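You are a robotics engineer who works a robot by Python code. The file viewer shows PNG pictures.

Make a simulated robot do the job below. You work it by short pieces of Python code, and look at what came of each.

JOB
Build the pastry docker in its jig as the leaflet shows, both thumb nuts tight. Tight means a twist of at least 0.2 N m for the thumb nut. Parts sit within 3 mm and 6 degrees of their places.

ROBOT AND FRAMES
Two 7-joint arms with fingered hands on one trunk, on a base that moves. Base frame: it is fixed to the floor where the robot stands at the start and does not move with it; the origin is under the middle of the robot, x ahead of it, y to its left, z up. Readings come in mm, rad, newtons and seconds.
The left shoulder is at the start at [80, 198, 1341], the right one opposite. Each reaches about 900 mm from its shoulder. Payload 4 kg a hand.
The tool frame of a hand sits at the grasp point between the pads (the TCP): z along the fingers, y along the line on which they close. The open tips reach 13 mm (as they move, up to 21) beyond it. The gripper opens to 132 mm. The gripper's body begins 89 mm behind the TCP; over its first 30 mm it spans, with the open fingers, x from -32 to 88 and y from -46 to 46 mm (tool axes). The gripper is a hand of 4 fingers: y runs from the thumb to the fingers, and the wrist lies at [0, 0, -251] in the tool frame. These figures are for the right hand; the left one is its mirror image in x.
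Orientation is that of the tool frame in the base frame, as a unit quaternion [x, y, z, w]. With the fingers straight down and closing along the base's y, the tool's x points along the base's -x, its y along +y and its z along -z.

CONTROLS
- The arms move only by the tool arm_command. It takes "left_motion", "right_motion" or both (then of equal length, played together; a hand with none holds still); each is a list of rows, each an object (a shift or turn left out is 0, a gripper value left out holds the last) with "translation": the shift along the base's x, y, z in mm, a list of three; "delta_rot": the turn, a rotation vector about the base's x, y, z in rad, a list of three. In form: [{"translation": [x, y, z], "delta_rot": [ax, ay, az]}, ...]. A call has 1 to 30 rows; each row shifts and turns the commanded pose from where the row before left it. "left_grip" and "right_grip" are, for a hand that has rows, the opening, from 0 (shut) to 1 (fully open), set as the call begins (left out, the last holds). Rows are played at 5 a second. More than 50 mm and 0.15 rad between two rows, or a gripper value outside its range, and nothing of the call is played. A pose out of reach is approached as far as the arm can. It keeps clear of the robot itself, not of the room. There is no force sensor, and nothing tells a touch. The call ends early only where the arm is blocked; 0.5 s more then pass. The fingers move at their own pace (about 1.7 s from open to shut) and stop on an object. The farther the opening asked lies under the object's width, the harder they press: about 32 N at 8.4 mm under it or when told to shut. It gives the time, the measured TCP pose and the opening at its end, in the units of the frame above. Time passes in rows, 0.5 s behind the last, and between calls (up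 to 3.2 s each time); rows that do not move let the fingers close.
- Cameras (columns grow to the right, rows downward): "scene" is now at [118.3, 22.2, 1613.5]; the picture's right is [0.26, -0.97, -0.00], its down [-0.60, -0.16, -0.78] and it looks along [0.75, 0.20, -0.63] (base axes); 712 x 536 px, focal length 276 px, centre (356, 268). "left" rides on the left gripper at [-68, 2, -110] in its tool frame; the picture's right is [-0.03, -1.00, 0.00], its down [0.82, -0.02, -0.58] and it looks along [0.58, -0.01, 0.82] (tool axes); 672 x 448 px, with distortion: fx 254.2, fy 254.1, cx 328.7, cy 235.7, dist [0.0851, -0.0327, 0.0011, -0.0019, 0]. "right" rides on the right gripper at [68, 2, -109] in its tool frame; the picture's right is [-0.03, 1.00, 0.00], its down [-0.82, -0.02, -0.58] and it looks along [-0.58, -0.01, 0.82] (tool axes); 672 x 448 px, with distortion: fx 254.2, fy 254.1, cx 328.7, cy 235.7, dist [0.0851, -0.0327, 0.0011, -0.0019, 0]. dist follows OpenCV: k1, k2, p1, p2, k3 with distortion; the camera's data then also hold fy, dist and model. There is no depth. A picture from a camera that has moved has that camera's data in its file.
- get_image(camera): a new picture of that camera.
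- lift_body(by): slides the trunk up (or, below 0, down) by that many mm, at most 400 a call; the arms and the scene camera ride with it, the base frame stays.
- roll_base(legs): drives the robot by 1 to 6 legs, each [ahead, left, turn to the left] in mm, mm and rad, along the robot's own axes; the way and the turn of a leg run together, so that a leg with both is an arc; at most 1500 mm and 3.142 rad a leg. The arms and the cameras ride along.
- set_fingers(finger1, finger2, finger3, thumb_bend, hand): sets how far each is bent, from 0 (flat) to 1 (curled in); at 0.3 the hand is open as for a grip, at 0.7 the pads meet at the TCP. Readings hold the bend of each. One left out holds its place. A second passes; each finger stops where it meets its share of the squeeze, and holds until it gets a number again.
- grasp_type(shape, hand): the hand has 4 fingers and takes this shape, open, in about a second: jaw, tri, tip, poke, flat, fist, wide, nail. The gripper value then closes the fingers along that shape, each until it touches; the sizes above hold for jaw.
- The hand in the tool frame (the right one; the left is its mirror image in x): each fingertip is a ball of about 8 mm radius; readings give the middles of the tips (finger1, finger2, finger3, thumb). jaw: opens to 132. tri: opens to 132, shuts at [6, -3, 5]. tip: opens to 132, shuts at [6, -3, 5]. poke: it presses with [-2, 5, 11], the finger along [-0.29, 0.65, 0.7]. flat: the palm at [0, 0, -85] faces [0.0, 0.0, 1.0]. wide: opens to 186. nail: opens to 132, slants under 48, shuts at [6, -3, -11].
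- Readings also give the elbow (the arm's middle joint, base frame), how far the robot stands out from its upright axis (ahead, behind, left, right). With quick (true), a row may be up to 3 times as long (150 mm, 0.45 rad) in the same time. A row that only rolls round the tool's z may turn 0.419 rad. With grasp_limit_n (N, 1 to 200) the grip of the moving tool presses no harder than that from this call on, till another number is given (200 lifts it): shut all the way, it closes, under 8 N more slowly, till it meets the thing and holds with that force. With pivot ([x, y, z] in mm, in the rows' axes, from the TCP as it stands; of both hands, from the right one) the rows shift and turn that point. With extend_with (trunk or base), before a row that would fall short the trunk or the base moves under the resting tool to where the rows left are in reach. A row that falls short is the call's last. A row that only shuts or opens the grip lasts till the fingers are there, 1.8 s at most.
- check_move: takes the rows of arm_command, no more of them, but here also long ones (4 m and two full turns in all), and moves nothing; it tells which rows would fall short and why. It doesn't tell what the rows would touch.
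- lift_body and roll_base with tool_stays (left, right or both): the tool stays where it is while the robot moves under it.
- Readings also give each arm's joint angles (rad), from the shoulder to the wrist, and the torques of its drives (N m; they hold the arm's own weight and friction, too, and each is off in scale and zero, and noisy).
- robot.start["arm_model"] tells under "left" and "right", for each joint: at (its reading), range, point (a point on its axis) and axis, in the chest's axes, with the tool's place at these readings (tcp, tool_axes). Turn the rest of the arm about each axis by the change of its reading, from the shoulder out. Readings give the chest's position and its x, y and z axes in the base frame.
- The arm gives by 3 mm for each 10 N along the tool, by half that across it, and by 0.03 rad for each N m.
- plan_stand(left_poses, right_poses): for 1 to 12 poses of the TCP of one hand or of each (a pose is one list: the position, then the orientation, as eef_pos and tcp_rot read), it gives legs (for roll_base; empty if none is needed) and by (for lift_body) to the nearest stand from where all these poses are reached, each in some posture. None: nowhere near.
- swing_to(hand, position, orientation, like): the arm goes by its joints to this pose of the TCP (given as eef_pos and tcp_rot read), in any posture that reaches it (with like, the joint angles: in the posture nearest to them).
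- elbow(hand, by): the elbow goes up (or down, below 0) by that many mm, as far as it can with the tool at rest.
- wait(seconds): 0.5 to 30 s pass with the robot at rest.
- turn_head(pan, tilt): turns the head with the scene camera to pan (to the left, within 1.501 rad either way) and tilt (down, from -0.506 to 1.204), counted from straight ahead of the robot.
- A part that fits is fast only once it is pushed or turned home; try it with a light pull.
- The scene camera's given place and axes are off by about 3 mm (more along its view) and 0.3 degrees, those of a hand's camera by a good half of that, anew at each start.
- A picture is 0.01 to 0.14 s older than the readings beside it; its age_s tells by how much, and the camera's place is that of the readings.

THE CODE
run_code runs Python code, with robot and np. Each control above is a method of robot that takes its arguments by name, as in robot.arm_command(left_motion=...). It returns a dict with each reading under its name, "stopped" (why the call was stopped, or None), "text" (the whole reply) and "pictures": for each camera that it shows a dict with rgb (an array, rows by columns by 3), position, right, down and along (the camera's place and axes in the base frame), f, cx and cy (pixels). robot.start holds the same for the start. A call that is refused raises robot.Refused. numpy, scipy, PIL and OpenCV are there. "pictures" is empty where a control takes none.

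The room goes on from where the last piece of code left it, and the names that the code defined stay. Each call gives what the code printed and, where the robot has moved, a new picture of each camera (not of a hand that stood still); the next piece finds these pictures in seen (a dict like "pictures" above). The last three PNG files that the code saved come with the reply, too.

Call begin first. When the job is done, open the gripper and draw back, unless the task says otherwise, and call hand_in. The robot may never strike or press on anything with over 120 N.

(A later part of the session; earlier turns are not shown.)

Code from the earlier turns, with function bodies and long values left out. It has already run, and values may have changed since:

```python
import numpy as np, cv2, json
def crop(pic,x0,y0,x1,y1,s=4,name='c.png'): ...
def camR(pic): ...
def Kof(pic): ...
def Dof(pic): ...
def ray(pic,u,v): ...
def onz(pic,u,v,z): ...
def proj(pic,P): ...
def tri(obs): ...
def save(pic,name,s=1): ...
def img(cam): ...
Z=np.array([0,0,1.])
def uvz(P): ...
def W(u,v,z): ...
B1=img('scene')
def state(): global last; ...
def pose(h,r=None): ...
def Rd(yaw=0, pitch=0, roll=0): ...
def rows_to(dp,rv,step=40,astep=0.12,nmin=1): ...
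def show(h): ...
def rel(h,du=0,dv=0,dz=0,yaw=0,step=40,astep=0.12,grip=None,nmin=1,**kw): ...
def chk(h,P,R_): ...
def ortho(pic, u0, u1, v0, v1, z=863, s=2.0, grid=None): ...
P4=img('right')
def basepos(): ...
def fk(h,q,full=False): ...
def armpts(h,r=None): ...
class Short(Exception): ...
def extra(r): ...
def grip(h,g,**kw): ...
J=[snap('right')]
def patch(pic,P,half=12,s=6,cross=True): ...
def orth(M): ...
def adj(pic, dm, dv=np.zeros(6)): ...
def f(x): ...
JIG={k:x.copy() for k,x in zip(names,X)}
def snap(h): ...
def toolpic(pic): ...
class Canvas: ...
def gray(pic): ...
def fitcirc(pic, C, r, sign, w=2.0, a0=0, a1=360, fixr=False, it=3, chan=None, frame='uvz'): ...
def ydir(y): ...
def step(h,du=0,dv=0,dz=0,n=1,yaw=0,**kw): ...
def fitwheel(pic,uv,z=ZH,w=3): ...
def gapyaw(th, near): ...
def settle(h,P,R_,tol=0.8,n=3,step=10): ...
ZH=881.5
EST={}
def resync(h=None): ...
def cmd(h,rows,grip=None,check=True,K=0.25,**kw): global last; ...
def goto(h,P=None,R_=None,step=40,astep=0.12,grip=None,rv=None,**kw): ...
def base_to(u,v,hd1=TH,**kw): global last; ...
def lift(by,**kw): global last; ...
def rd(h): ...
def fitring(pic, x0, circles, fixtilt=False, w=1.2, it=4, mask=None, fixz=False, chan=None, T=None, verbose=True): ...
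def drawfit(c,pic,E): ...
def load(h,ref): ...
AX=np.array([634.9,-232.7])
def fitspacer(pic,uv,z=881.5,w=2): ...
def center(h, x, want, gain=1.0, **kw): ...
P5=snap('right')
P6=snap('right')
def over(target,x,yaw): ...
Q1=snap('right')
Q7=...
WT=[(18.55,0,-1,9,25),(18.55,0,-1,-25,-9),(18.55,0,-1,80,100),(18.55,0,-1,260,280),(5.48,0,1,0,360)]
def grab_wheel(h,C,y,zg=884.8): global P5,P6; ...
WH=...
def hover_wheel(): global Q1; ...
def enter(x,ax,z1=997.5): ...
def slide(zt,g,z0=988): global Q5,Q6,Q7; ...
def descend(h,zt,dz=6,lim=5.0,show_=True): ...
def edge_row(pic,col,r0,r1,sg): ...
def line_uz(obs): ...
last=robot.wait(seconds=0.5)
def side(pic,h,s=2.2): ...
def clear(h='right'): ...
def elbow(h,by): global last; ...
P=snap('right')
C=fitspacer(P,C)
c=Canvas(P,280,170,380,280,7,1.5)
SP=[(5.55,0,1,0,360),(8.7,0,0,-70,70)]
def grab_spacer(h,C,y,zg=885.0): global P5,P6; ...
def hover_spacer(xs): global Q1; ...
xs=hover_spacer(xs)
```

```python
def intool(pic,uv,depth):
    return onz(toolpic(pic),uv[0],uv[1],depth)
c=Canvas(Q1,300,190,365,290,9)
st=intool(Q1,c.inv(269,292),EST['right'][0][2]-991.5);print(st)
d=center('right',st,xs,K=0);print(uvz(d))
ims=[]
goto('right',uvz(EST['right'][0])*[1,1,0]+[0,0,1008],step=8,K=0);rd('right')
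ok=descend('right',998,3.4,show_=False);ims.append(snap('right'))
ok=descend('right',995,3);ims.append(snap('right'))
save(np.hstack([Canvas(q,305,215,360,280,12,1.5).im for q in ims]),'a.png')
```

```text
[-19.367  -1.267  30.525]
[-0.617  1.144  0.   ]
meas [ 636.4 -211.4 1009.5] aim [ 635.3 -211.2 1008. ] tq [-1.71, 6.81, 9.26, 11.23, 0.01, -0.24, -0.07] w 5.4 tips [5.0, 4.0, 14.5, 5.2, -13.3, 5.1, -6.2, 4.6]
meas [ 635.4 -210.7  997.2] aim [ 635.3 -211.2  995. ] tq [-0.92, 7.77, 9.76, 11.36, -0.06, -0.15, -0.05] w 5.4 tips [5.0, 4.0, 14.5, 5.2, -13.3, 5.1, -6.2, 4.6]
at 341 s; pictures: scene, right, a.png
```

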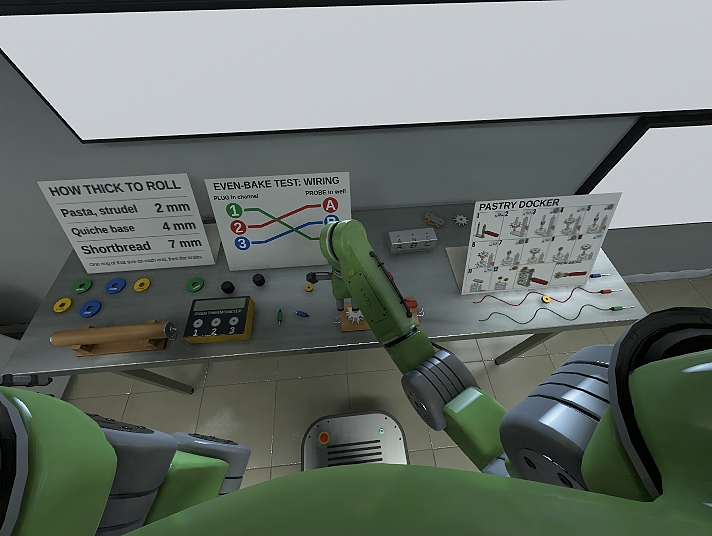

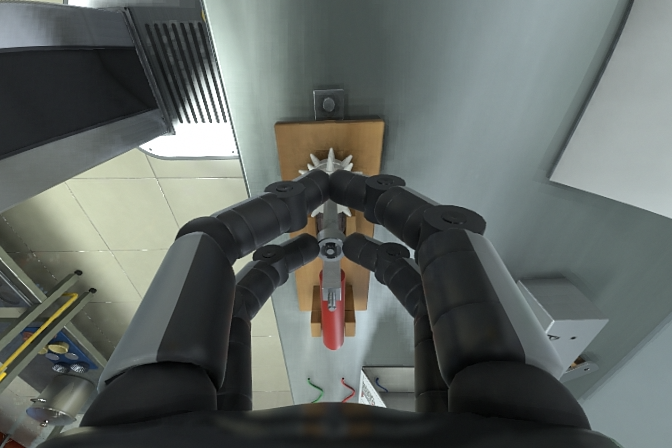

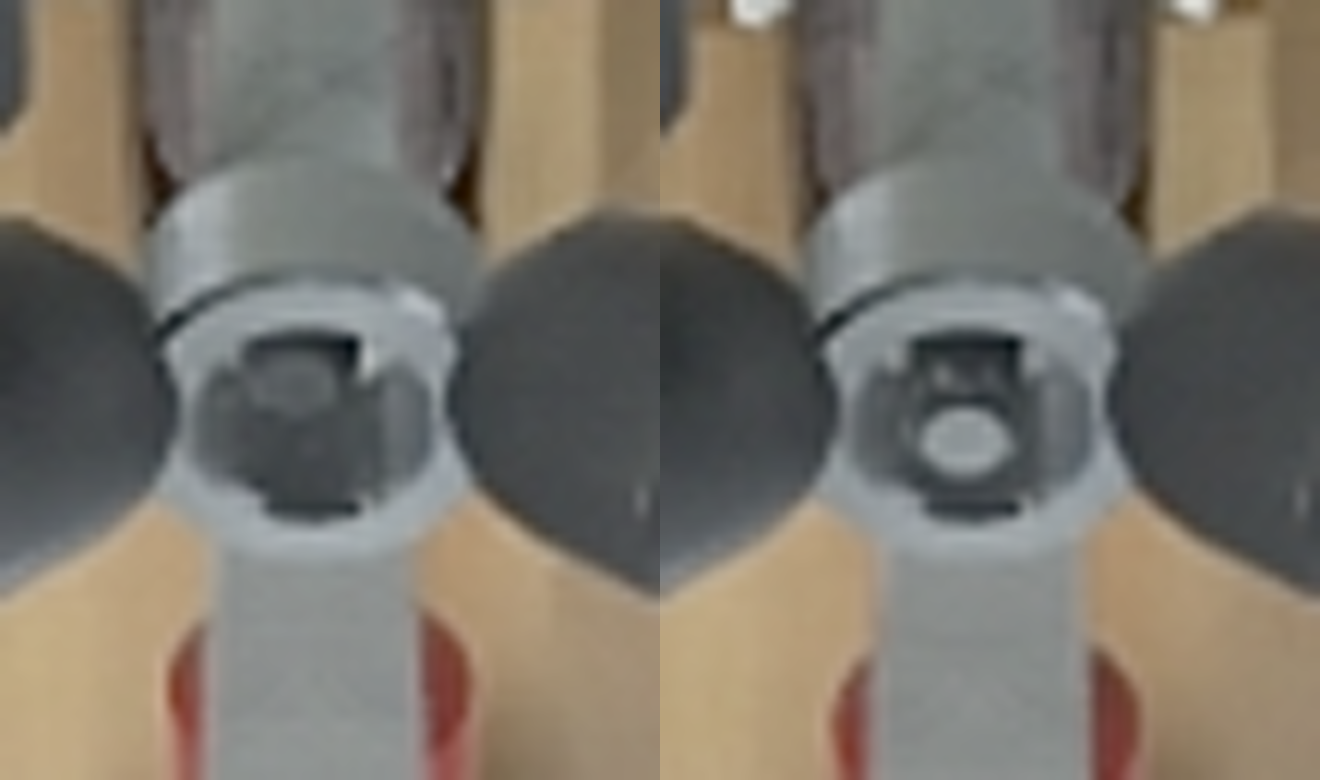

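```python
step('right',dv=-0.6,K=0)
slide(932,0.25)
```

```text
meas [ 636.7 -211.5  989.2] aim [ 635.3 -211.8  988.1] tq [-1.49, 7.46, 9.66, 11.42, 0.01, -0.06, 0.02] w 5.4 tips [5.0, 4.0, 14.5, 5.2, -13.3, 5.1, -6.2, 4.6]
meas [ 635.4 -211.1  980.8] aim [ 635.3 -211.8  979.1] tq [-1.58, 7.82, 8.92, 11.5, 0.39, 0.07, 0.03] w 5.8 tips [5.0, 4.0, 13.7, 5.0, -13.3, 5.1, -6.2, 4.6]
meas [ 634.4 -210.8  932.7] aim [ 635.3 -211.8  932. ] tq [-2.13, 7.18, 9.02, 11.3, 0.1, 0.03, -0.12] w 5.5 tips [5.0, 4.0, 12.2, 4.7, -12.5, 4.3, -6.2, 4.6]
at 352 s; pictures: scene, right, a.png
```

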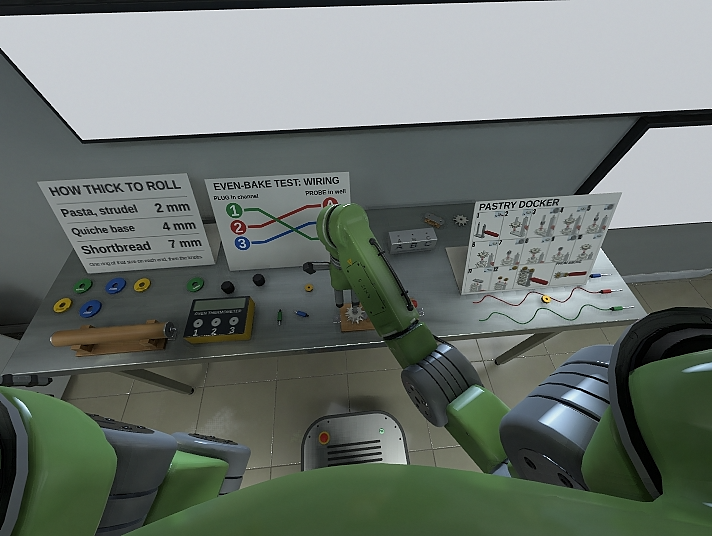

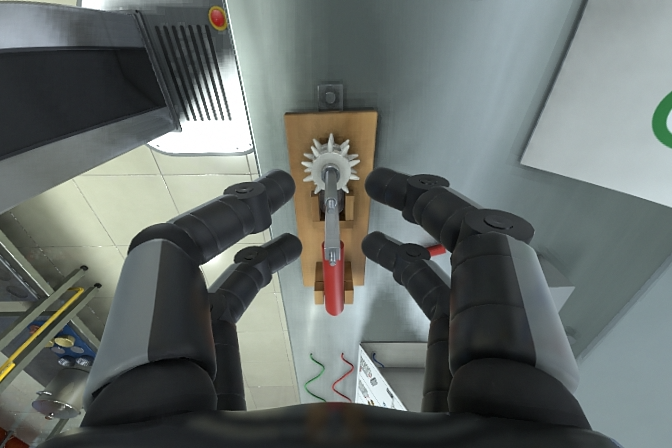

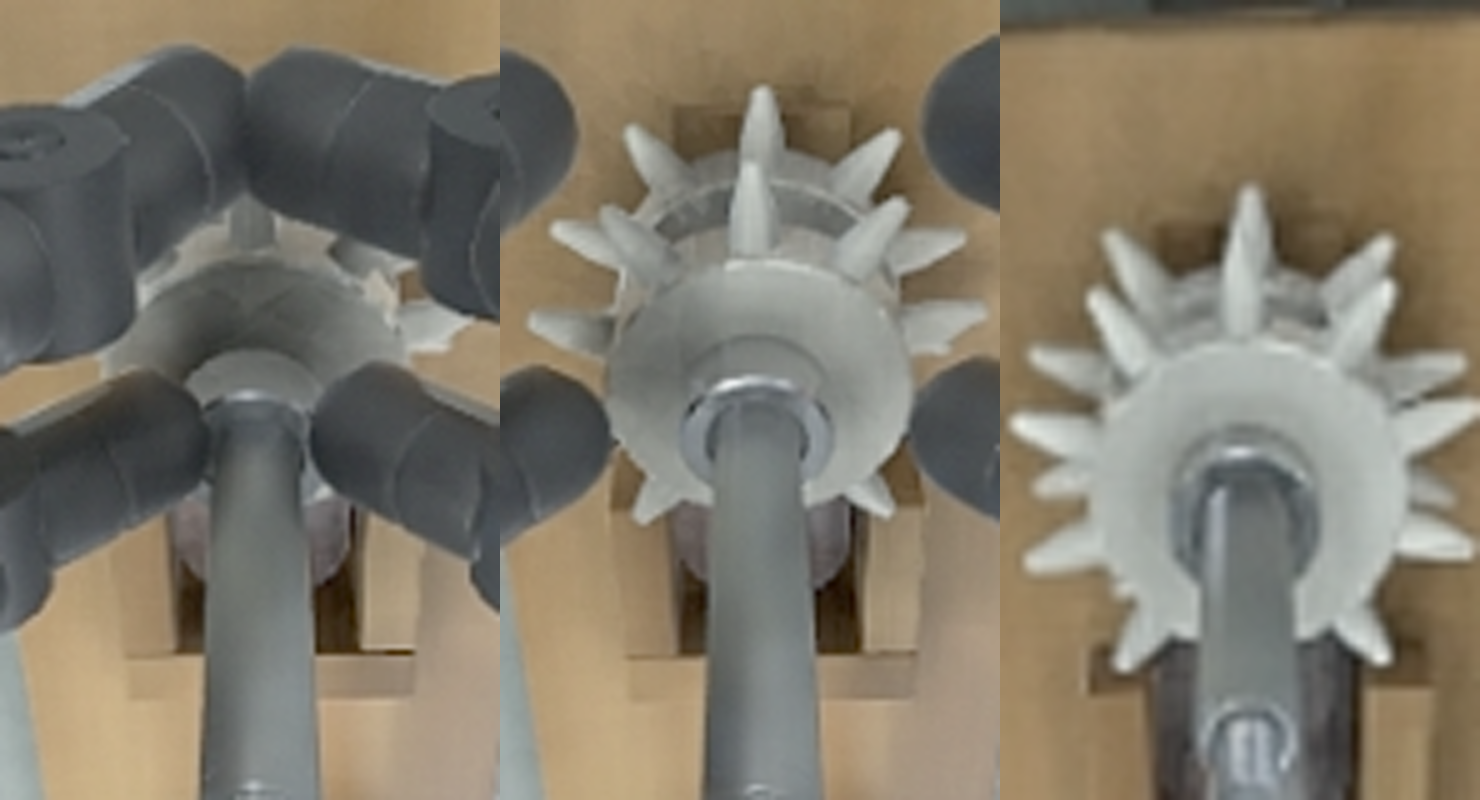

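```python
from scipy.optimize import fsolve
def planar(q2,q3,q4):
    _,_,pts=fk('right',[0,q2,q3,q4,0,0,0],True);return pts[:,[0,2]]
def postures(x,dzw):
    out=[]
    for q4 in (0.05,0.17,0.3,0.5):
        for g3 in (-0.4,0.9):
            s_,_,ok,_=fsolve(lambda q:planar(q[0],q[1],q4)[5]-[x,dzw],[1.5 if g3<0 else 0.4,g3],full_output=True)
            if ok==1 and -0.45<s_[1]<1.65:
                p_=planar(*s_,q4);d=p_[5]-p_[4];out.append((round(s_[0],2),round(s_[1],2),q4,round(float(np.degrees(np.arctan2(d[1],d[0]))),1)))
    return out
for dzw in (-295,-275):
    for x in (560,590,610,625,635,645): print(dzw,x,[tuple(float(v) for v in t) for t in postures(x,dzw)])
print('legs',uvz(onz(B1,452,435,0)),uvz(onz(B1,117,432,0)))
Canvas(J[4],380,0,672,260,3).save('a.png')
```

```text
-295 560 [(0.16, 1.1, 0.05, -14.8), (0.14, 1.04, 0.17, -12.2), (0.13, 0.97, 0.3, -9.5), (0.15, 0.83, 0.5, -5.5)]
-295 590 [(0.36, 0.87, 0.05, -16.0), (0.34, 0.82, 0.17, -13.2), (0.33, 0.75, 0.3, -10.5), (0.34, 0.61, 0.5, -6.5)]
-295 610 [(0.52, 0.69, 0.05, -17.4), (0.49, 0.65, 0.17, -14.6), (0.48, 0.58, 0.3, -11.7), (0.5, 0.43, 0.5, -7.8)]
-295 625 [(0.66, 0.52, 0.05, -19.1), (0.63, 0.49, 0.17, -16.1), (0.62, 0.42, 0.3, -13.2), (0.63, 0.27, 0.5, -9.4)]
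-295 635 [(1.38, -0.44, 0.05, -32.8), (0.78, 0.37, 0.05, -20.8), (0.74, 0.35, 0.17, -17.6), (0.72, 0.29, 0.3, -14.6), (0.74, 0.13, 0.5, -10.9)]
-295 645 [(1.19, -0.17, 0.05, -28.5), (0.99, 0.11, 0.05, -24.3), (1.28, -0.37, 0.17, -27.8), (0.9, 0.15, 0.17, -20.1), (0.87, 0.1, 0.3, -16.9), (0.9, -0.07, 0.5, -13.4)]
-275 560 [(0.13, 1.17, 0.05, -12.2), (0.11, 1.12, 0.17, -9.7), (0.1, 1.04, 0.3, -6.9), (0.11, 0.9, 0.5, -2.9)]
-275 590 [(0.33, 0.96, 0.05, -13.2), (0.3, 0.91, 0.17, -10.5), (0.3, 0.84, 0.3, -7.7), (0.31, 0.7, 0.5, -3.7)]
-275 610 [(0.47, 0.8, 0.05, -14.4), (0.45, 0.75, 0.17, -11.6), (0.44, 0.68, 0.3, -8.8), (0.45, 0.53, 0.5, -4.8)]
-275 625 [(0.6, 0.65, 0.05, -15.7), (0.57, 0.6, 0.17, -12.8), (0.56, 0.54, 0.3, -10.0), (0.57, 0.39, 0.5, -6.1)]
-275 635 [(0.69, 0.53, 0.05, -17.0), (0.66, 0.49, 0.17, -14.0), (0.65, 0.42, 0.3, -11.1), (0.67, 0.28, 0.5, -7.3)]
-275 645 [(1.42, -0.44, 0.05, -30.8), (0.82, 0.37, 0.05, -18.8), (0.77, 0.35, 0.17, -15.6), (0.76, 0.29, 0.3, -12.6), (0.78, 0.14, 0.5, -8.8)]
legs [  635.705 -1073.906     0.   ] [632.133 688.537   0.   ]
at 352 s; pictures: a.png
```

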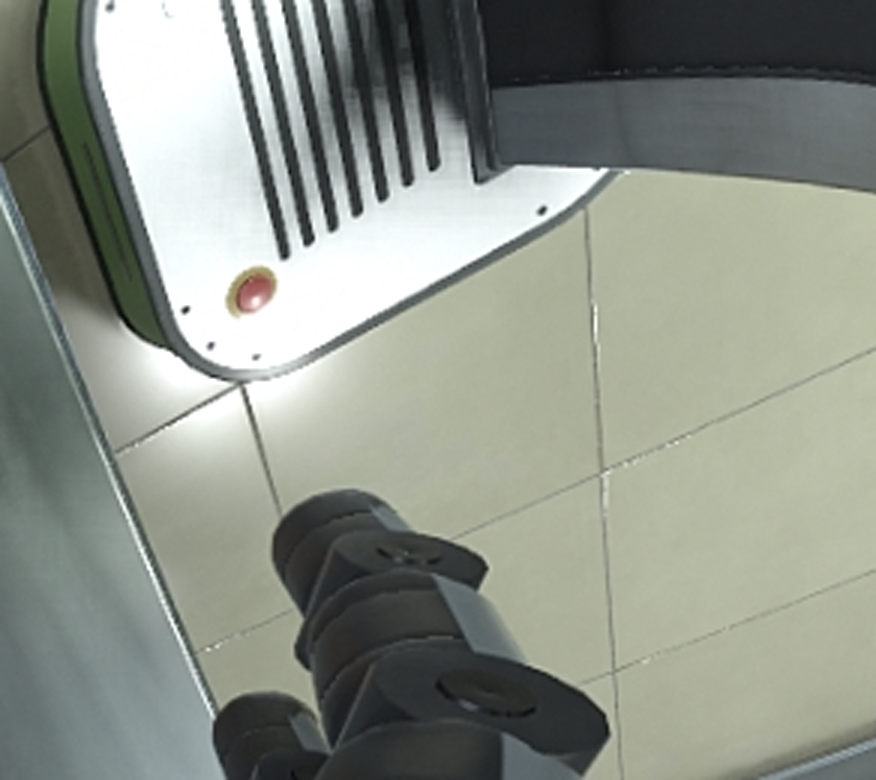

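```python
TOP=np.c_[np.full(44,828.),np.linspace(-1002,-572,44),np.full(44,1143.)]
def segd(a,b,Pts=TOP):
    t=np.clip(((Pts-a)@(b-a))/((b-a)@(b-a)),0,1);return np.linalg.norm(Pts-(a+t[:,None]*(b-a)),axis=1).min()
def stand_eval(h,bu,bv,H,T,pitch=8):
    c,s_=np.cos(np.radians(H)),np.sin(np.radians(H));Rm=np.array([[c,-s_],[s_,c]]);b=np.array([bu,bv]);sg=-1 if h=='right' else 1
    sh=b+Rm@[78,sg*198];d=np.array(T)-sh;r=np.linalg.norm(d)
    q1=(np.degrees(np.arctan2(d[1],d[0]))-H+180)%360-180;out=sg*q1
    def sd(p_):
        q=np.abs(Rm.T@(np.array(p_)-b))-(275-80);return np.linalg.norm(np.maximum(q,0))+min(max(q),0)-80
    leg=min(sd((636,-1074)),sd((1030,-1074)))-25
    wall=1057-(bu+195*(abs(c)+abs(s_))+80)
    mp=np.array([[x,y_] for x in (-270,-150,-30) for y_ in (-140,0,140)])@Rm.T+b
    mast=np.linalg.norm(np.c_[np.maximum(552-mp[:,0],0),np.maximum(-1137-mp[:,1],0)],axis=1).min()
    w=np.array([T[0],T[1],1136.]);a=-np.r_[d/r,0]
    f=w+207*(a*np.cos(np.radians(pitch))+Z*np.sin(np.radians(pitch)));e=f+104*(a*np.cos(np.radians(pitch+20))+Z*np.sin(np.radians(pitch+20)))
    gap=min(segd(f,w)-42,segd(e,f)-58)
    return dict(r=r,out=out,leg=leg,wall=wall,mast=mast,gap=gap,hd=np.degrees(np.arctan2(d[1],d[0])))
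TG={'B':(997,-671),'S2':(1008,-780),'C':(996,-862),'D':(1036,-993),'S4':(935,-1020),'plate':(1005,-572)}
for k,T in TG.items():
  for h in ('right','left'):
    best=None
    for H in range(-60,121,10):
      for hd in range(-85,90,5):
        for r in (480,510,535):
            sh=np.array(T)-r*np.array([np.cos(np.radians(hd)),np.sin(np.radians(hd))]);c,s_=np.cos(np.radians(H)),np.sin(np.radians(H))
            b=sh-np.array([[c,-s_],[s_,c]])@[78,-198 if h=='right' else 198]
            if b[0]>800: continue
            o=((hd-H)*(-1 if h=='right' else 1))
            if o<-45 or o>85: continue
            e=stand_eval(h,b[0],b[1],H,T)
            sc=min(e['gap'],e['leg'],e['wall']-20,e['mast']-10,55)-0.03*abs(H)-0.02*abs(o)
            if best is None or sc>best[0]: best=(sc,b.round(0),H,{a:round(float(v)) for a,v in e.items()})
    print(k,h,best[1:])
```

```text
B right (array([ 487., -129.]), 30, {'r': 535, 'out': 80, 'leg': 609, 'wall': 224, 'mast': 21, 'gap': 14, 'hd': -50})
B left (array([ 487., -394.]), -30, {'r': 535, 'out': -20, 'leg': 316, 'wall': 224, 'mast': 21, 'gap': 14, 'hd': -50})
S2 right (array([  666., -1424.]), 110, {'r': 535, 'out': 40, 'leg': 39, 'wall': 61, 'mast': 267, 'gap': 48, 'hd': 70})
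S2 left (array([  727., -1413.]), 0, {'r': 480, 'out': 65, 'leg': 39, 'wall': 55, 'mast': 136, 'gap': 29, 'hd': 65})
C right (array([  705., -1467.]), 90, {'r': 535, 'out': 10, 'leg': 93, 'wall': 77, 'mast': 360, 'gap': 90, 'hd': 80})
C left (array([  715., -1495.]), 0, {'r': 480, 'out': 65, 'leg': 121, 'wall': 67, 'mast': 218, 'gap': 38, 'hd': 65})
D right (array([  649., -1478.]), 70, {'r': 510, 'out': 0, 'leg': 75, 'wall': 78, 'mast': 324, 'gap': 150, 'hd': 70})
D left (array([  565., -1466.]), 0, {'r': 480, 'out': 35, 'leg': 92, 'wall': 217, 'mast': 190, 'gap': 60, 'hd': 35})
S4 right (array([  426., -1391.]), 50, {'r': 535, 'out': -5, 'leg': 77, 'wall': 276, 'mast': 312, 'gap': 56, 'hd': 55})
S4 left (array([  582., -1611.]), 0, {'r': 480, 'out': 55, 'leg': 237, 'wall': 200, 'mast': 334, 'gap': 56, 'hd': 55})
plate right (array([509., -81.]), 0, {'r': 510, 'out': 35, 'leg': 693, 'wall': 273, 'mast': 73, 'gap': 60, 'hd': -35})
plate left (array([ 509., -477.]), 0, {'r': 510, 'out': -35, 'leg': 297, 'wall': 273, 'mast': 73, 'gap': 60, 'hd': -35})
at 352 s; pictures: none, as the robot has not moved
```

```python
goto('right',(620,-330,1060),Rd(0),grip=1)
goto('right',(480,-650,1075),Rd(45))
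goto('right',(330,-760,1085),Rd(105));last=robot.wait(seconds=0.5);show('right')
PM=snap('right');bu,bv,hd=basepos();print(bu,bv,hd)
c=Canvas(PM,200,130,460,420,4,1.3)
cs,sn=np.cos(hd),np.sin(hd);b0=np.array(last['robot x, y, heading'][:2]+[0])
for x_,col in ((0,(255,0,0)),(-40,(0,255,0))):
    for y_ in (-135,):
        c.pts(np.array([b0+[x_*cs-y_*sn,x_*sn+y_*cs,z_] for z_ in range(280,1000,40)]),col,r=2)
c.save('a.png')
```

```text
Traceback (most recent call last):
  File "code69", line 3, in <module>
    goto('right',(480,-650,1075),Rd(45))
    ~~~~^^^^^^^^^^^^^^^^^^^^^^^^^^^^^^^^
  File "code31", line 31, in goto
    return cmd(h,rows_to(dp,rv,step,astep),grip,**kw)
  File "code31", line 13, in cmd
    if 'every row is in reach' not in c['text']: raise Short(c['text'])
                                                 ^^^^^^^^^^^^^^^^^^^^^^
Short: right hand would fall short: row 3, 4, 5, 6, 7, 8, 9 (row 3: the arm would meet the robot's body; short by 13.0 mm and 0.035 rad; another posture of the arm reaches the last pose; with extend_with the robot looks for a place from which the rows are in reach)
right fingertips at the last pose, as now bent (base frame): [[686.0, -273.0, 1070.0], [693.0, -238.0, 1070.0], [838.0, -266.0, 1070.0], [831.0, -302.0, 1070.0]]
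at 356 s; pictures: scene, right
```

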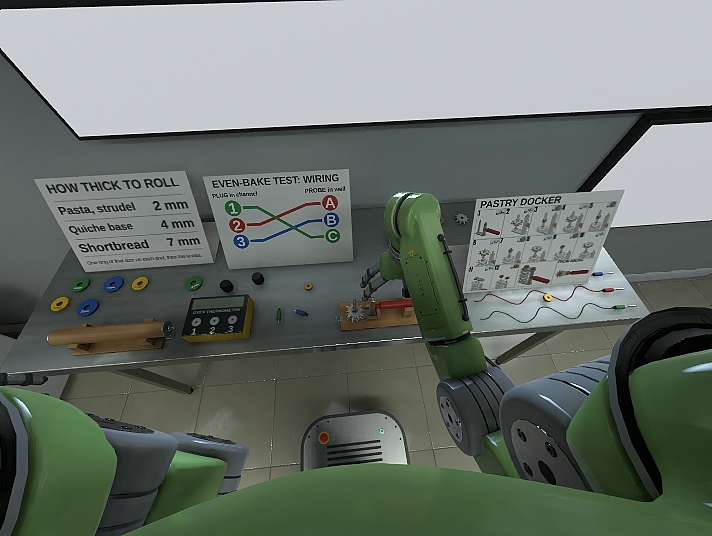

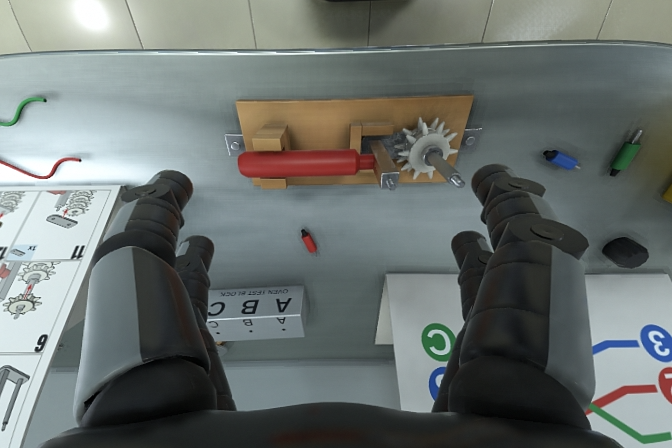

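```python
goto('right',(690,-420,1080),Rd(0))
goto('right',(620,-680,1080),Rd(30))
goto('right',(500,-810,1080),Rd(70))
goto('right',(330,-860,1080),Rd(100));last=robot.wait(seconds=0.5);show('right')
PM=snap('right');bu,bv,hd=basepos();print(bu,bv,hd)
c=Canvas(PM,200,130,460,420,4,1.3)
cs,sn=np.cos(hd),np.sin(hd);b0=np.array(last['robot x, y, heading'][:2]+[0])
for x_,col in ((0,(255,0,0)),(-40,(0,255,0))):
    for y_ in (-135,):
        c.pts(np.array([b0+[x_*cs-y_*sn,x_*sn+y_*cs,z_] for z_ in range(280,1000,40)]),col,r=2)
c.save('a.png')
```

```text
right uvz [ 329.4 -859.3 1078.6] yaw 99.8 zax [-0.     0.004 -1.   ] grip 131.8 q [1.487, -0.03, 1.599, 0.288, 2.253, 2.367, -2.536] chest [ 203. -199. 1410.]
204.94122887032344 -198.2621817420602 0.608
at 363 s; pictures: scene, right, a.png
```

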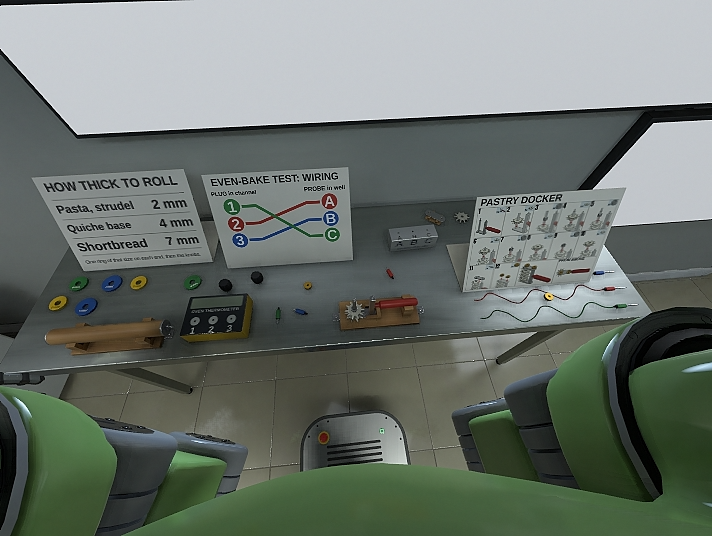

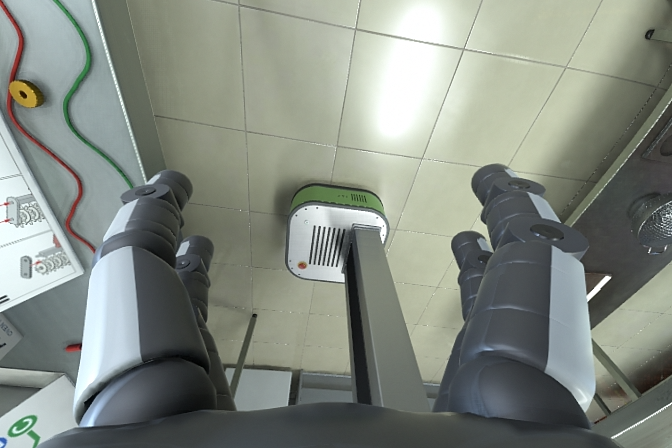

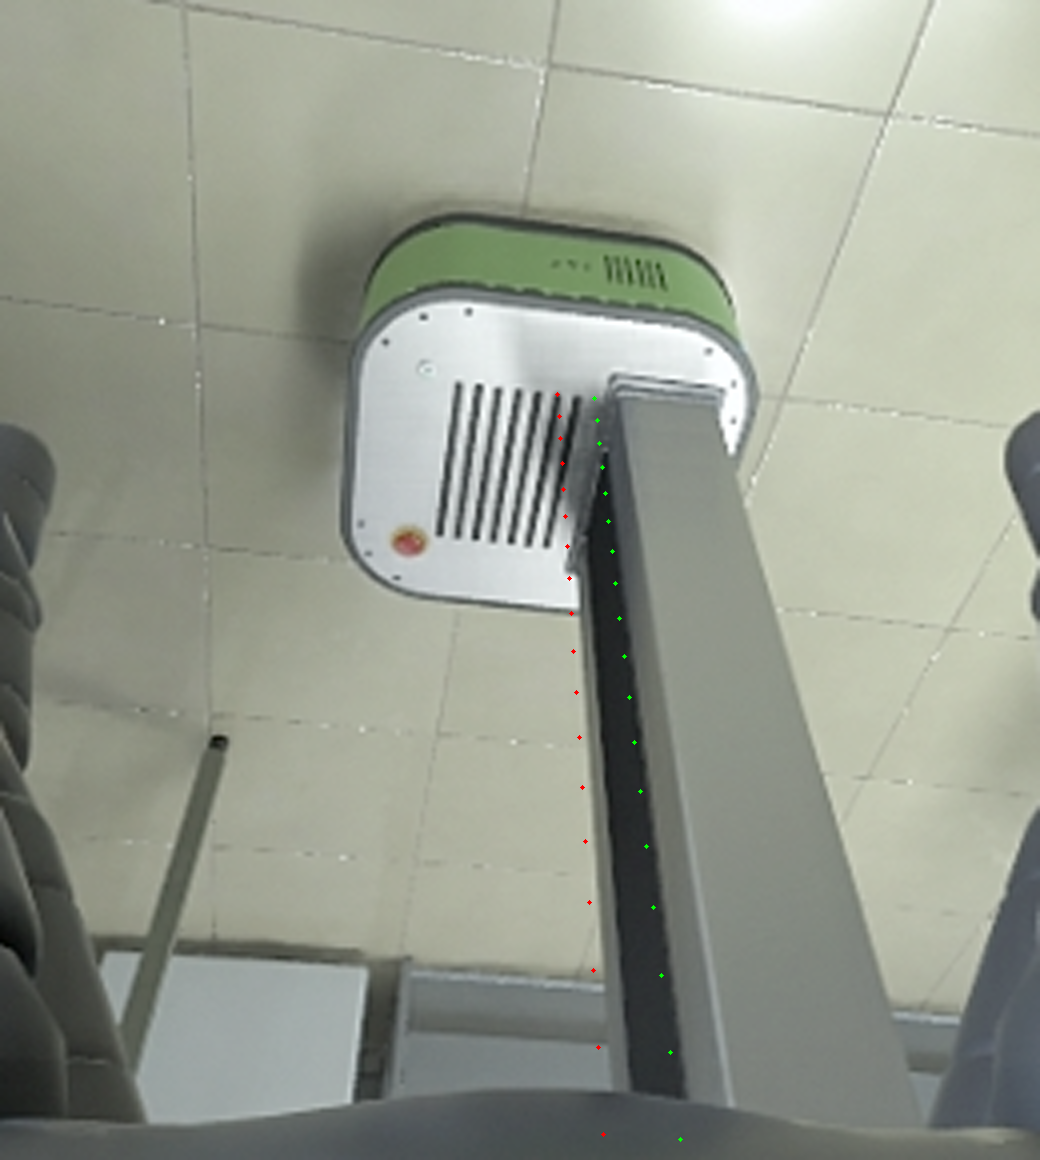

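```python
print('bench front',uvz(onz(Q7,254,160,871.5)),uvz(onz(J[0],330,47,871.5)))
goto('right',(500,-810,1080),Rd(60),grip=0.42)
goto('right',(610,-660,1080),Rd(10))
goto('right',(610,-600,1060),Rd(0))
base_to(205,-60);show('right')
if last['trunk travel left (down, up)'][1]>8: lift(last['trunk travel left (down, up)'][1])
base_to(400,-60);show('right');show('left')
```

```text
bench front [ 551.092 -234.344  871.5  ] [ 549.044 -234.26   871.5  ]
  off the aim by [ 1.5  4.2 -1.5] [-0.006  0.    -0.006]
base [201.046 -56.982   0.613]
right uvz [ 614.3 -453.4 1059.3] yaw 0.0 zax [-0.002 -0.006 -1.   ] grip 54.9 q [0.562, -0.433, 1.457, 0.981, 2.005, 2.679, -0.11] chest [ 205.  -56. 1423.]
base [395.209 -59.117   0.591]
right uvz [ 802.4 -466.7 1058. ] yaw -1.0 zax [-0.004 -0.005 -1.   ] grip 54.9 q [0.562, -0.433, 1.457, 0.981, 2.005, 2.679, -0.11] chest [ 399.  -62. 1424.]
left uvz [ 610.   569.4 1107. ] yaw -150.7 zax [-0.002  0.    -1.   ] grip 131.8 q [1.279, -0.084, 1.646, 0.353, 0.965, -2.473, -1.372] chest [ 399.  -62. 1424.]
at 374 s; pictures: scene, right, left
```

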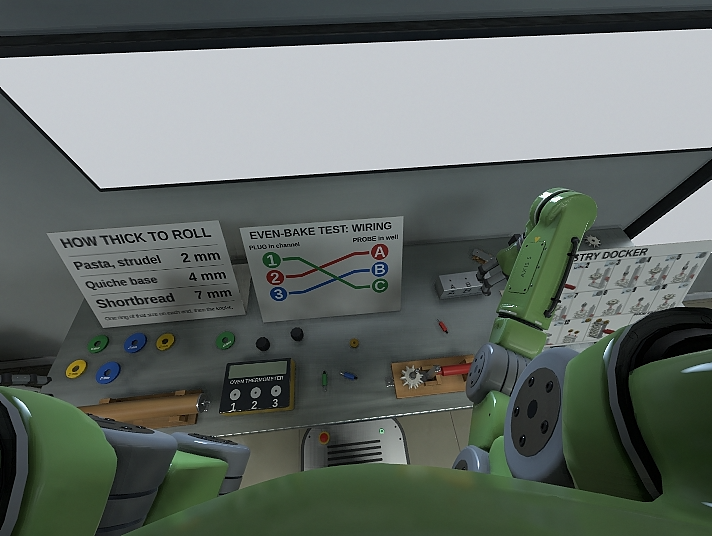

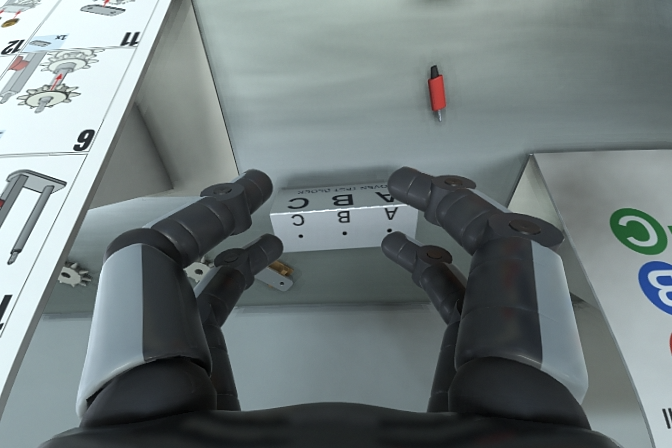

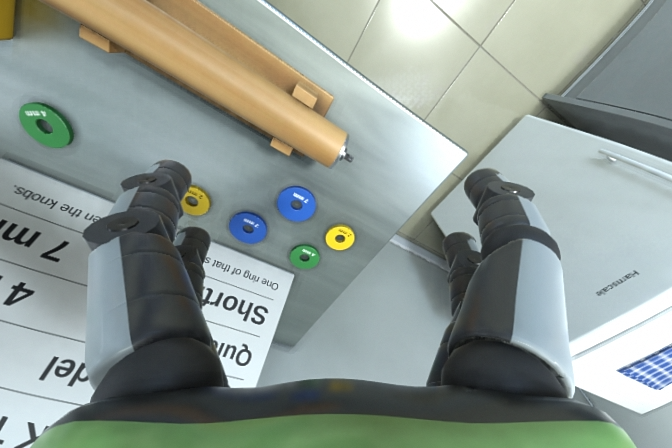

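```python
def clear(h='right'):
    ap=armpts(h);off=uvz(pose(h)[0])-ap[7];ap=ap+off*np.linspace(0,1,8)[:,None].clip(0,1)**0.5
    w=ap[5];f=ap[4];e=ap[3];d=w-f
    pitch=np.degrees(np.arcsin(d[2]/np.linalg.norm(d)))
    c=min(segd(f,w)-43,segd(e,f)-46,segd(e,e+1e-3)-62,segd(ap[2],e)-60,segd(w,ap[6])-47)
    pc=np.hypot(max(1057-w[0],0),max(1220-w[2],0))-47
    print('pitch %.1f leaflet gap %.0f panel gap %.0f wrist'%(pitch,c,pc),w.round(0),'elbow',e.round(0));return c
base_to(565,-60);show('right');clear()
goto('right',(975,-520,1000),Rd(-20),step=20);elbow('right',80);show('right');clear()
goto('right',(975,-600,985),Rd(-20),step=20);show('right');clear()
P=snap('right');save(ortho(P,920,1100,-800,-520,ZH,4.5,grid=20),'a.png')
```

```text
base [569.364 -63.185   0.602]
right uvz [ 977.7 -462.  1059.1] yaw -0.4 zax [-0.003 -0.003 -1.   ] grip 54.9 q [0.56, -0.431, 1.456, 0.981, 2.005, 2.679, -0.11] chest [ 571.  -62. 1423.]
pitch 25.0 leaflet gap 163 panel gap 33 wrist [ 977. -461. 1311.] elbow [ 729. -307. 1214.]
right uvz [ 975.4 -520.3  997.9] yaw -20.1 zax [-0.001 -0.006 -1.   ] grip 54.9 q [0.682, -0.387, 1.639, 0.407, 2.456, 2.037, 0.564] chest [ 571.  -62. 1433.]
pitch 5.1 leaflet gap 113 panel gap 35 wrist [ 975. -519. 1250.] elbow [ 734. -327. 1258.]
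right uvz [ 976.7 -600.6  984.5] yaw -20.1 zax [ 0.  0. -1.] grip 54.9 q [0.819, -0.054, 1.374, 0.332, 2.47, 2.023, 0.436] chest [ 571.  -63. 1423.]
pitch 4.7 leaflet gap 77 panel gap 36 wrist [ 974. -600. 1236.] elbow [ 763. -377. 1247.]
at 381 s; pictures: scene, right, left, a.png
```

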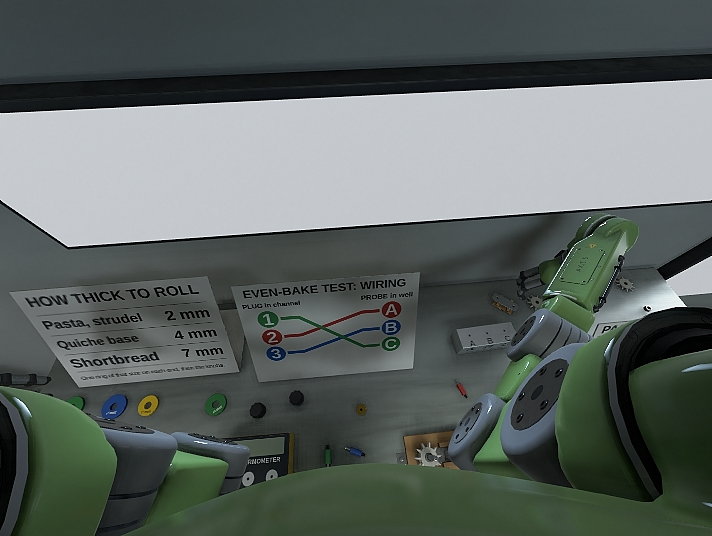

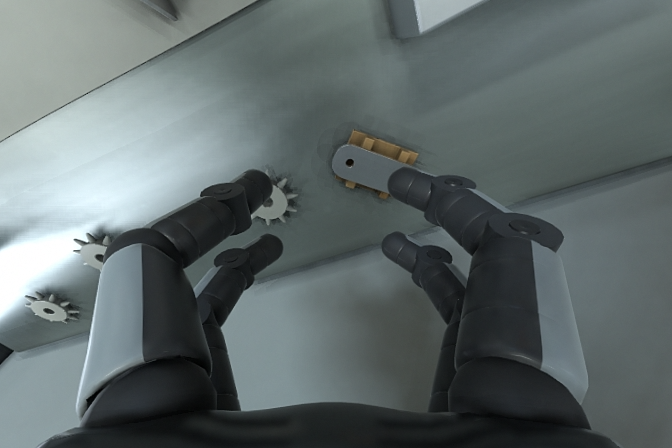

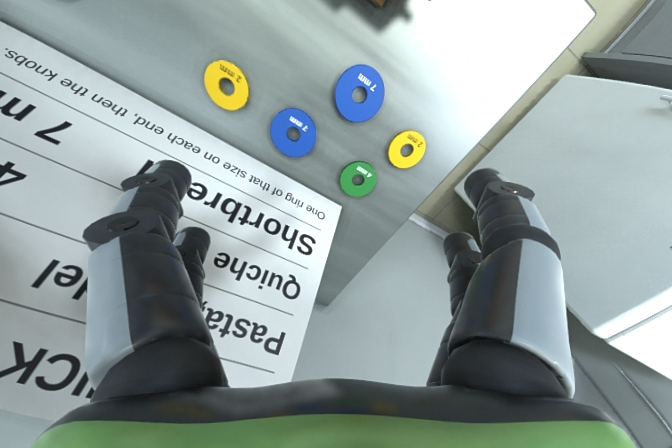

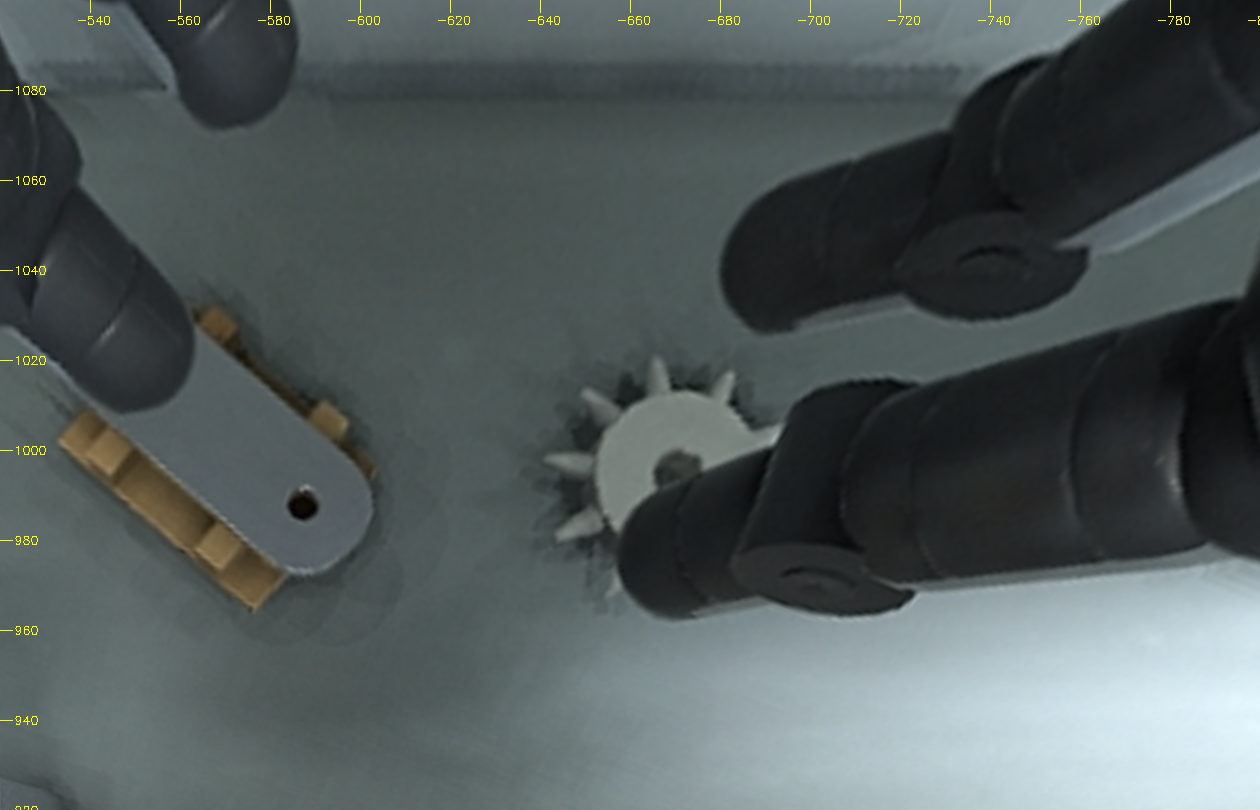

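```python
PP1=P
goto('right',(985,-671,975),Rd(-20),step=15);clear()
P=snap('right');C,th=fitwheel(P,(995,-671),ZH);y=gapyaw(th,-20);print(y)
goto('right',(988,C[1],935),Rd(y),step=12);elbow('right',60);show('right');g=clear()
if g>25:
    goto('right',(C[0],C[1],908),Rd(y),step=10);show('right');g=clear()
P=snap('right');C,th=fitwheel(P,C,ZH)
c=Canvas(P,230,130,430,290,5,1.5);c.circ(W(*C),18.5);c.save('a.png')
```

```text
pitch 1.2 leaflet gap 56 panel gap 28 wrist [ 982. -672. 1227.] elbow [ 790. -433. 1257.]
wheel [ 994.96 -671.86  881.5 ] 18.9 0.08 hole [ 994.92 -671.95  881.5 ] 5.54 0.08 spike 7.7
-28.313341482100167
{'right hand out of reach, approached as far as the arm can': 'row 1'}
right uvz [ 989.  -672.7  936.2] yaw -28.1 zax [ 0.003  0.001 -1.   ] grip 54.9 q [0.897, 0.389, 0.899, 0.147, 2.616, 1.724, 0.642] chest [ 572.  -63. 1433.]
pitch -7.7 leaflet gap 48 panel gap 30 wrist [ 987. -673. 1188.] elbow [ 800. -442. 1265.]
right uvz [ 996.  -672.9  909.6] yaw -28.1 zax [ 0.003  0.001 -1.   ] grip 54.9 q [0.885, 0.442, 0.782, 0.18, 2.634, 1.681, 0.674] chest [ 573.  -63. 1423.]
pitch -9.6 leaflet gap 37 panel gap 39 wrist [ 995. -673. 1161.] elbow [ 806. -446. 1248.]
wheel [ 994.63 -670.87  881.5 ] 18.75 0.07 hole [ 994.55 -670.97  881.5 ] 5.55 0.1 spike 7.6
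at 387 s; pictures: scene, right, a.png
```

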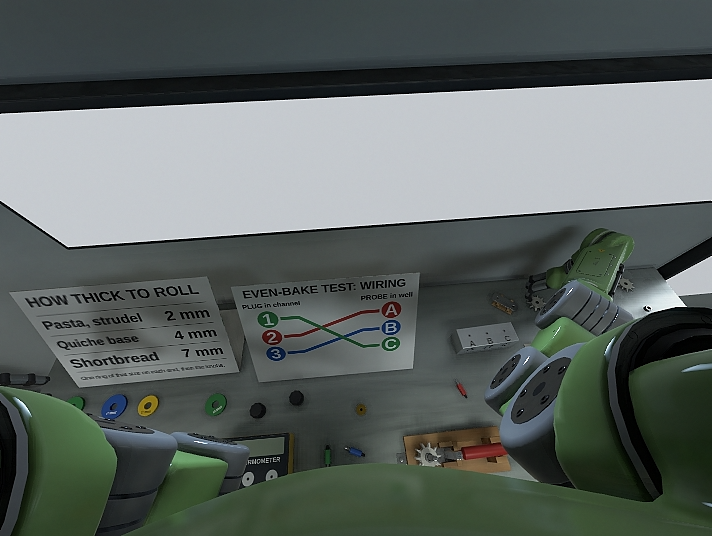

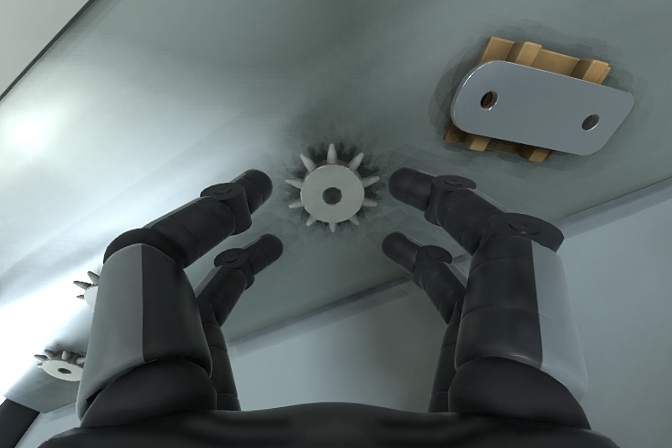

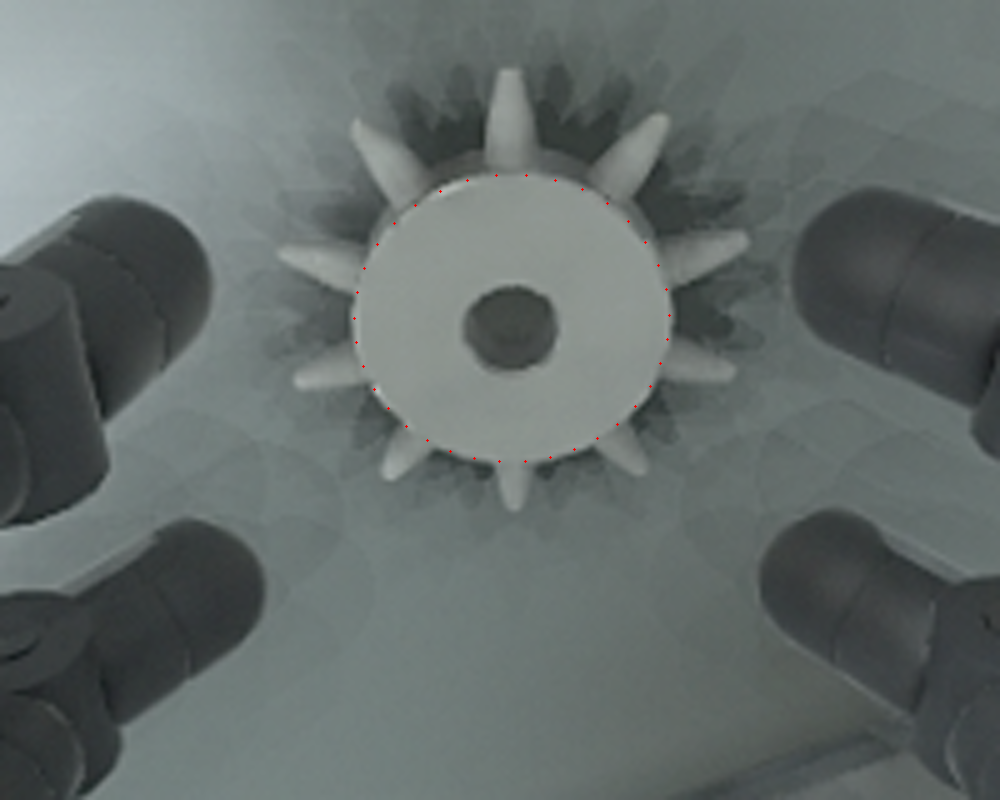

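```python
PP2=P
def grab_wheel(h,C,y,zg=884.6,F=8):
    global P4,P5,P6
    goto(h,(C[0],C[1],891),Rd(y),step=8,grip=0.39);rd(h);g=clear(h)
    if g<12: raise Short('too near the leaflet')
    P=snap(h);zz=(EST[h][0][2]+pose(h)[0][2])/2
    x,E=fitring(P,(0,0,zz-ZH,0,0),WT,fixtilt=True,fixz=True,w=2)
    if np.hypot(x[0],x[1])>3.5: raise Short('wheel not where expected')
    center(h,x,(0,0));descend(h,zg,3.3)
    if pose(h)[0][2]>885.6: step(h,dz=-0.8,K=0);rd(h)
    grip(h,0.27,grasp_limit_n=F,K=0);P4=snap(h)
    grip(h,0.0,grasp_limit_n=F,K=0);step(h,n=3,K=0);rd(h);P5=snap(h)
    step(h,dz=24,n=4);rd(h);P6=snap(h)
    save(np.hstack([Canvas(q,270,150,390,290,4,1.5).im for q in (P4,P5,P6)]),'a.png')
    x,E=fitring(P6,(0,0,5.5,0,0),WH,w=1.0);return x
xw=grab_wheel('right',C,y)
```

```text
meas [ 994.5 -671.7  892.5] aim [ 994.6 -671.1  891.4] tq [-1.77, 13.77, 9.67, 9.91, -0.28, -0.09, -0.07] w 51.2 tips [33.4, 5.8, 33.2, 5.1, -32.8, 4.8, -33.7, 4.1]
pitch -11.1 leaflet gap 30 panel gap 52 wrist [ 993. -672. 1144.] elbow [ 806. -446. 1238.]
in hand [-0.81 -0.27 10.44  0.   -0.  ] med px 0.23
meas [ 995.8 -670.5  888.4] aim [ 995.2 -671.7  888. ] tq [-1.33, 13.42, 10.54, 10.81, -0.31, 0.01, -0.21] w 51.2 tips [33.4, 5.8, 33.2, 5.1, -32.8, 4.8, -33.7, 4.1]
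meas [ 993.9 -670.3  883.4] aim [ 995.2 -671.7  884.7] tq [-1.42, 13.8, 9.24, 10.91, -0.22, -0.18, -0.01] w 51.2 tips [32.1, 5.7, 33.2, 5.1, -32.8, 4.8, -33.7, 4.1]
meas [ 994.  -670.6  886.8] aim [ 995.2 -671.7  884.7] tq [-1.82, 12.29, 8.23, 8.47, -0.11, -0.22, -0.05] w 25.4 tips [17.8, 4.4, 18.5, 3.8, -19.4, 4.1, -17.1, 4.0]
meas [ 995.1 -671.1  908.2] aim [ 995.1 -671.6  908.5] tq [-1.45, 14.29, 9.87, 10.5, -0.17, -0.05, 0.01] w 25.1 tips [17.8, 4.4, 18.5, 3.8, -19.4, 4.1, -17.1, 4.0]
in hand [-0.61 -0.96  6.7  -0.93 -4.  ] med px 0.08
at 395 s; pictures: scene, right, a.png
```

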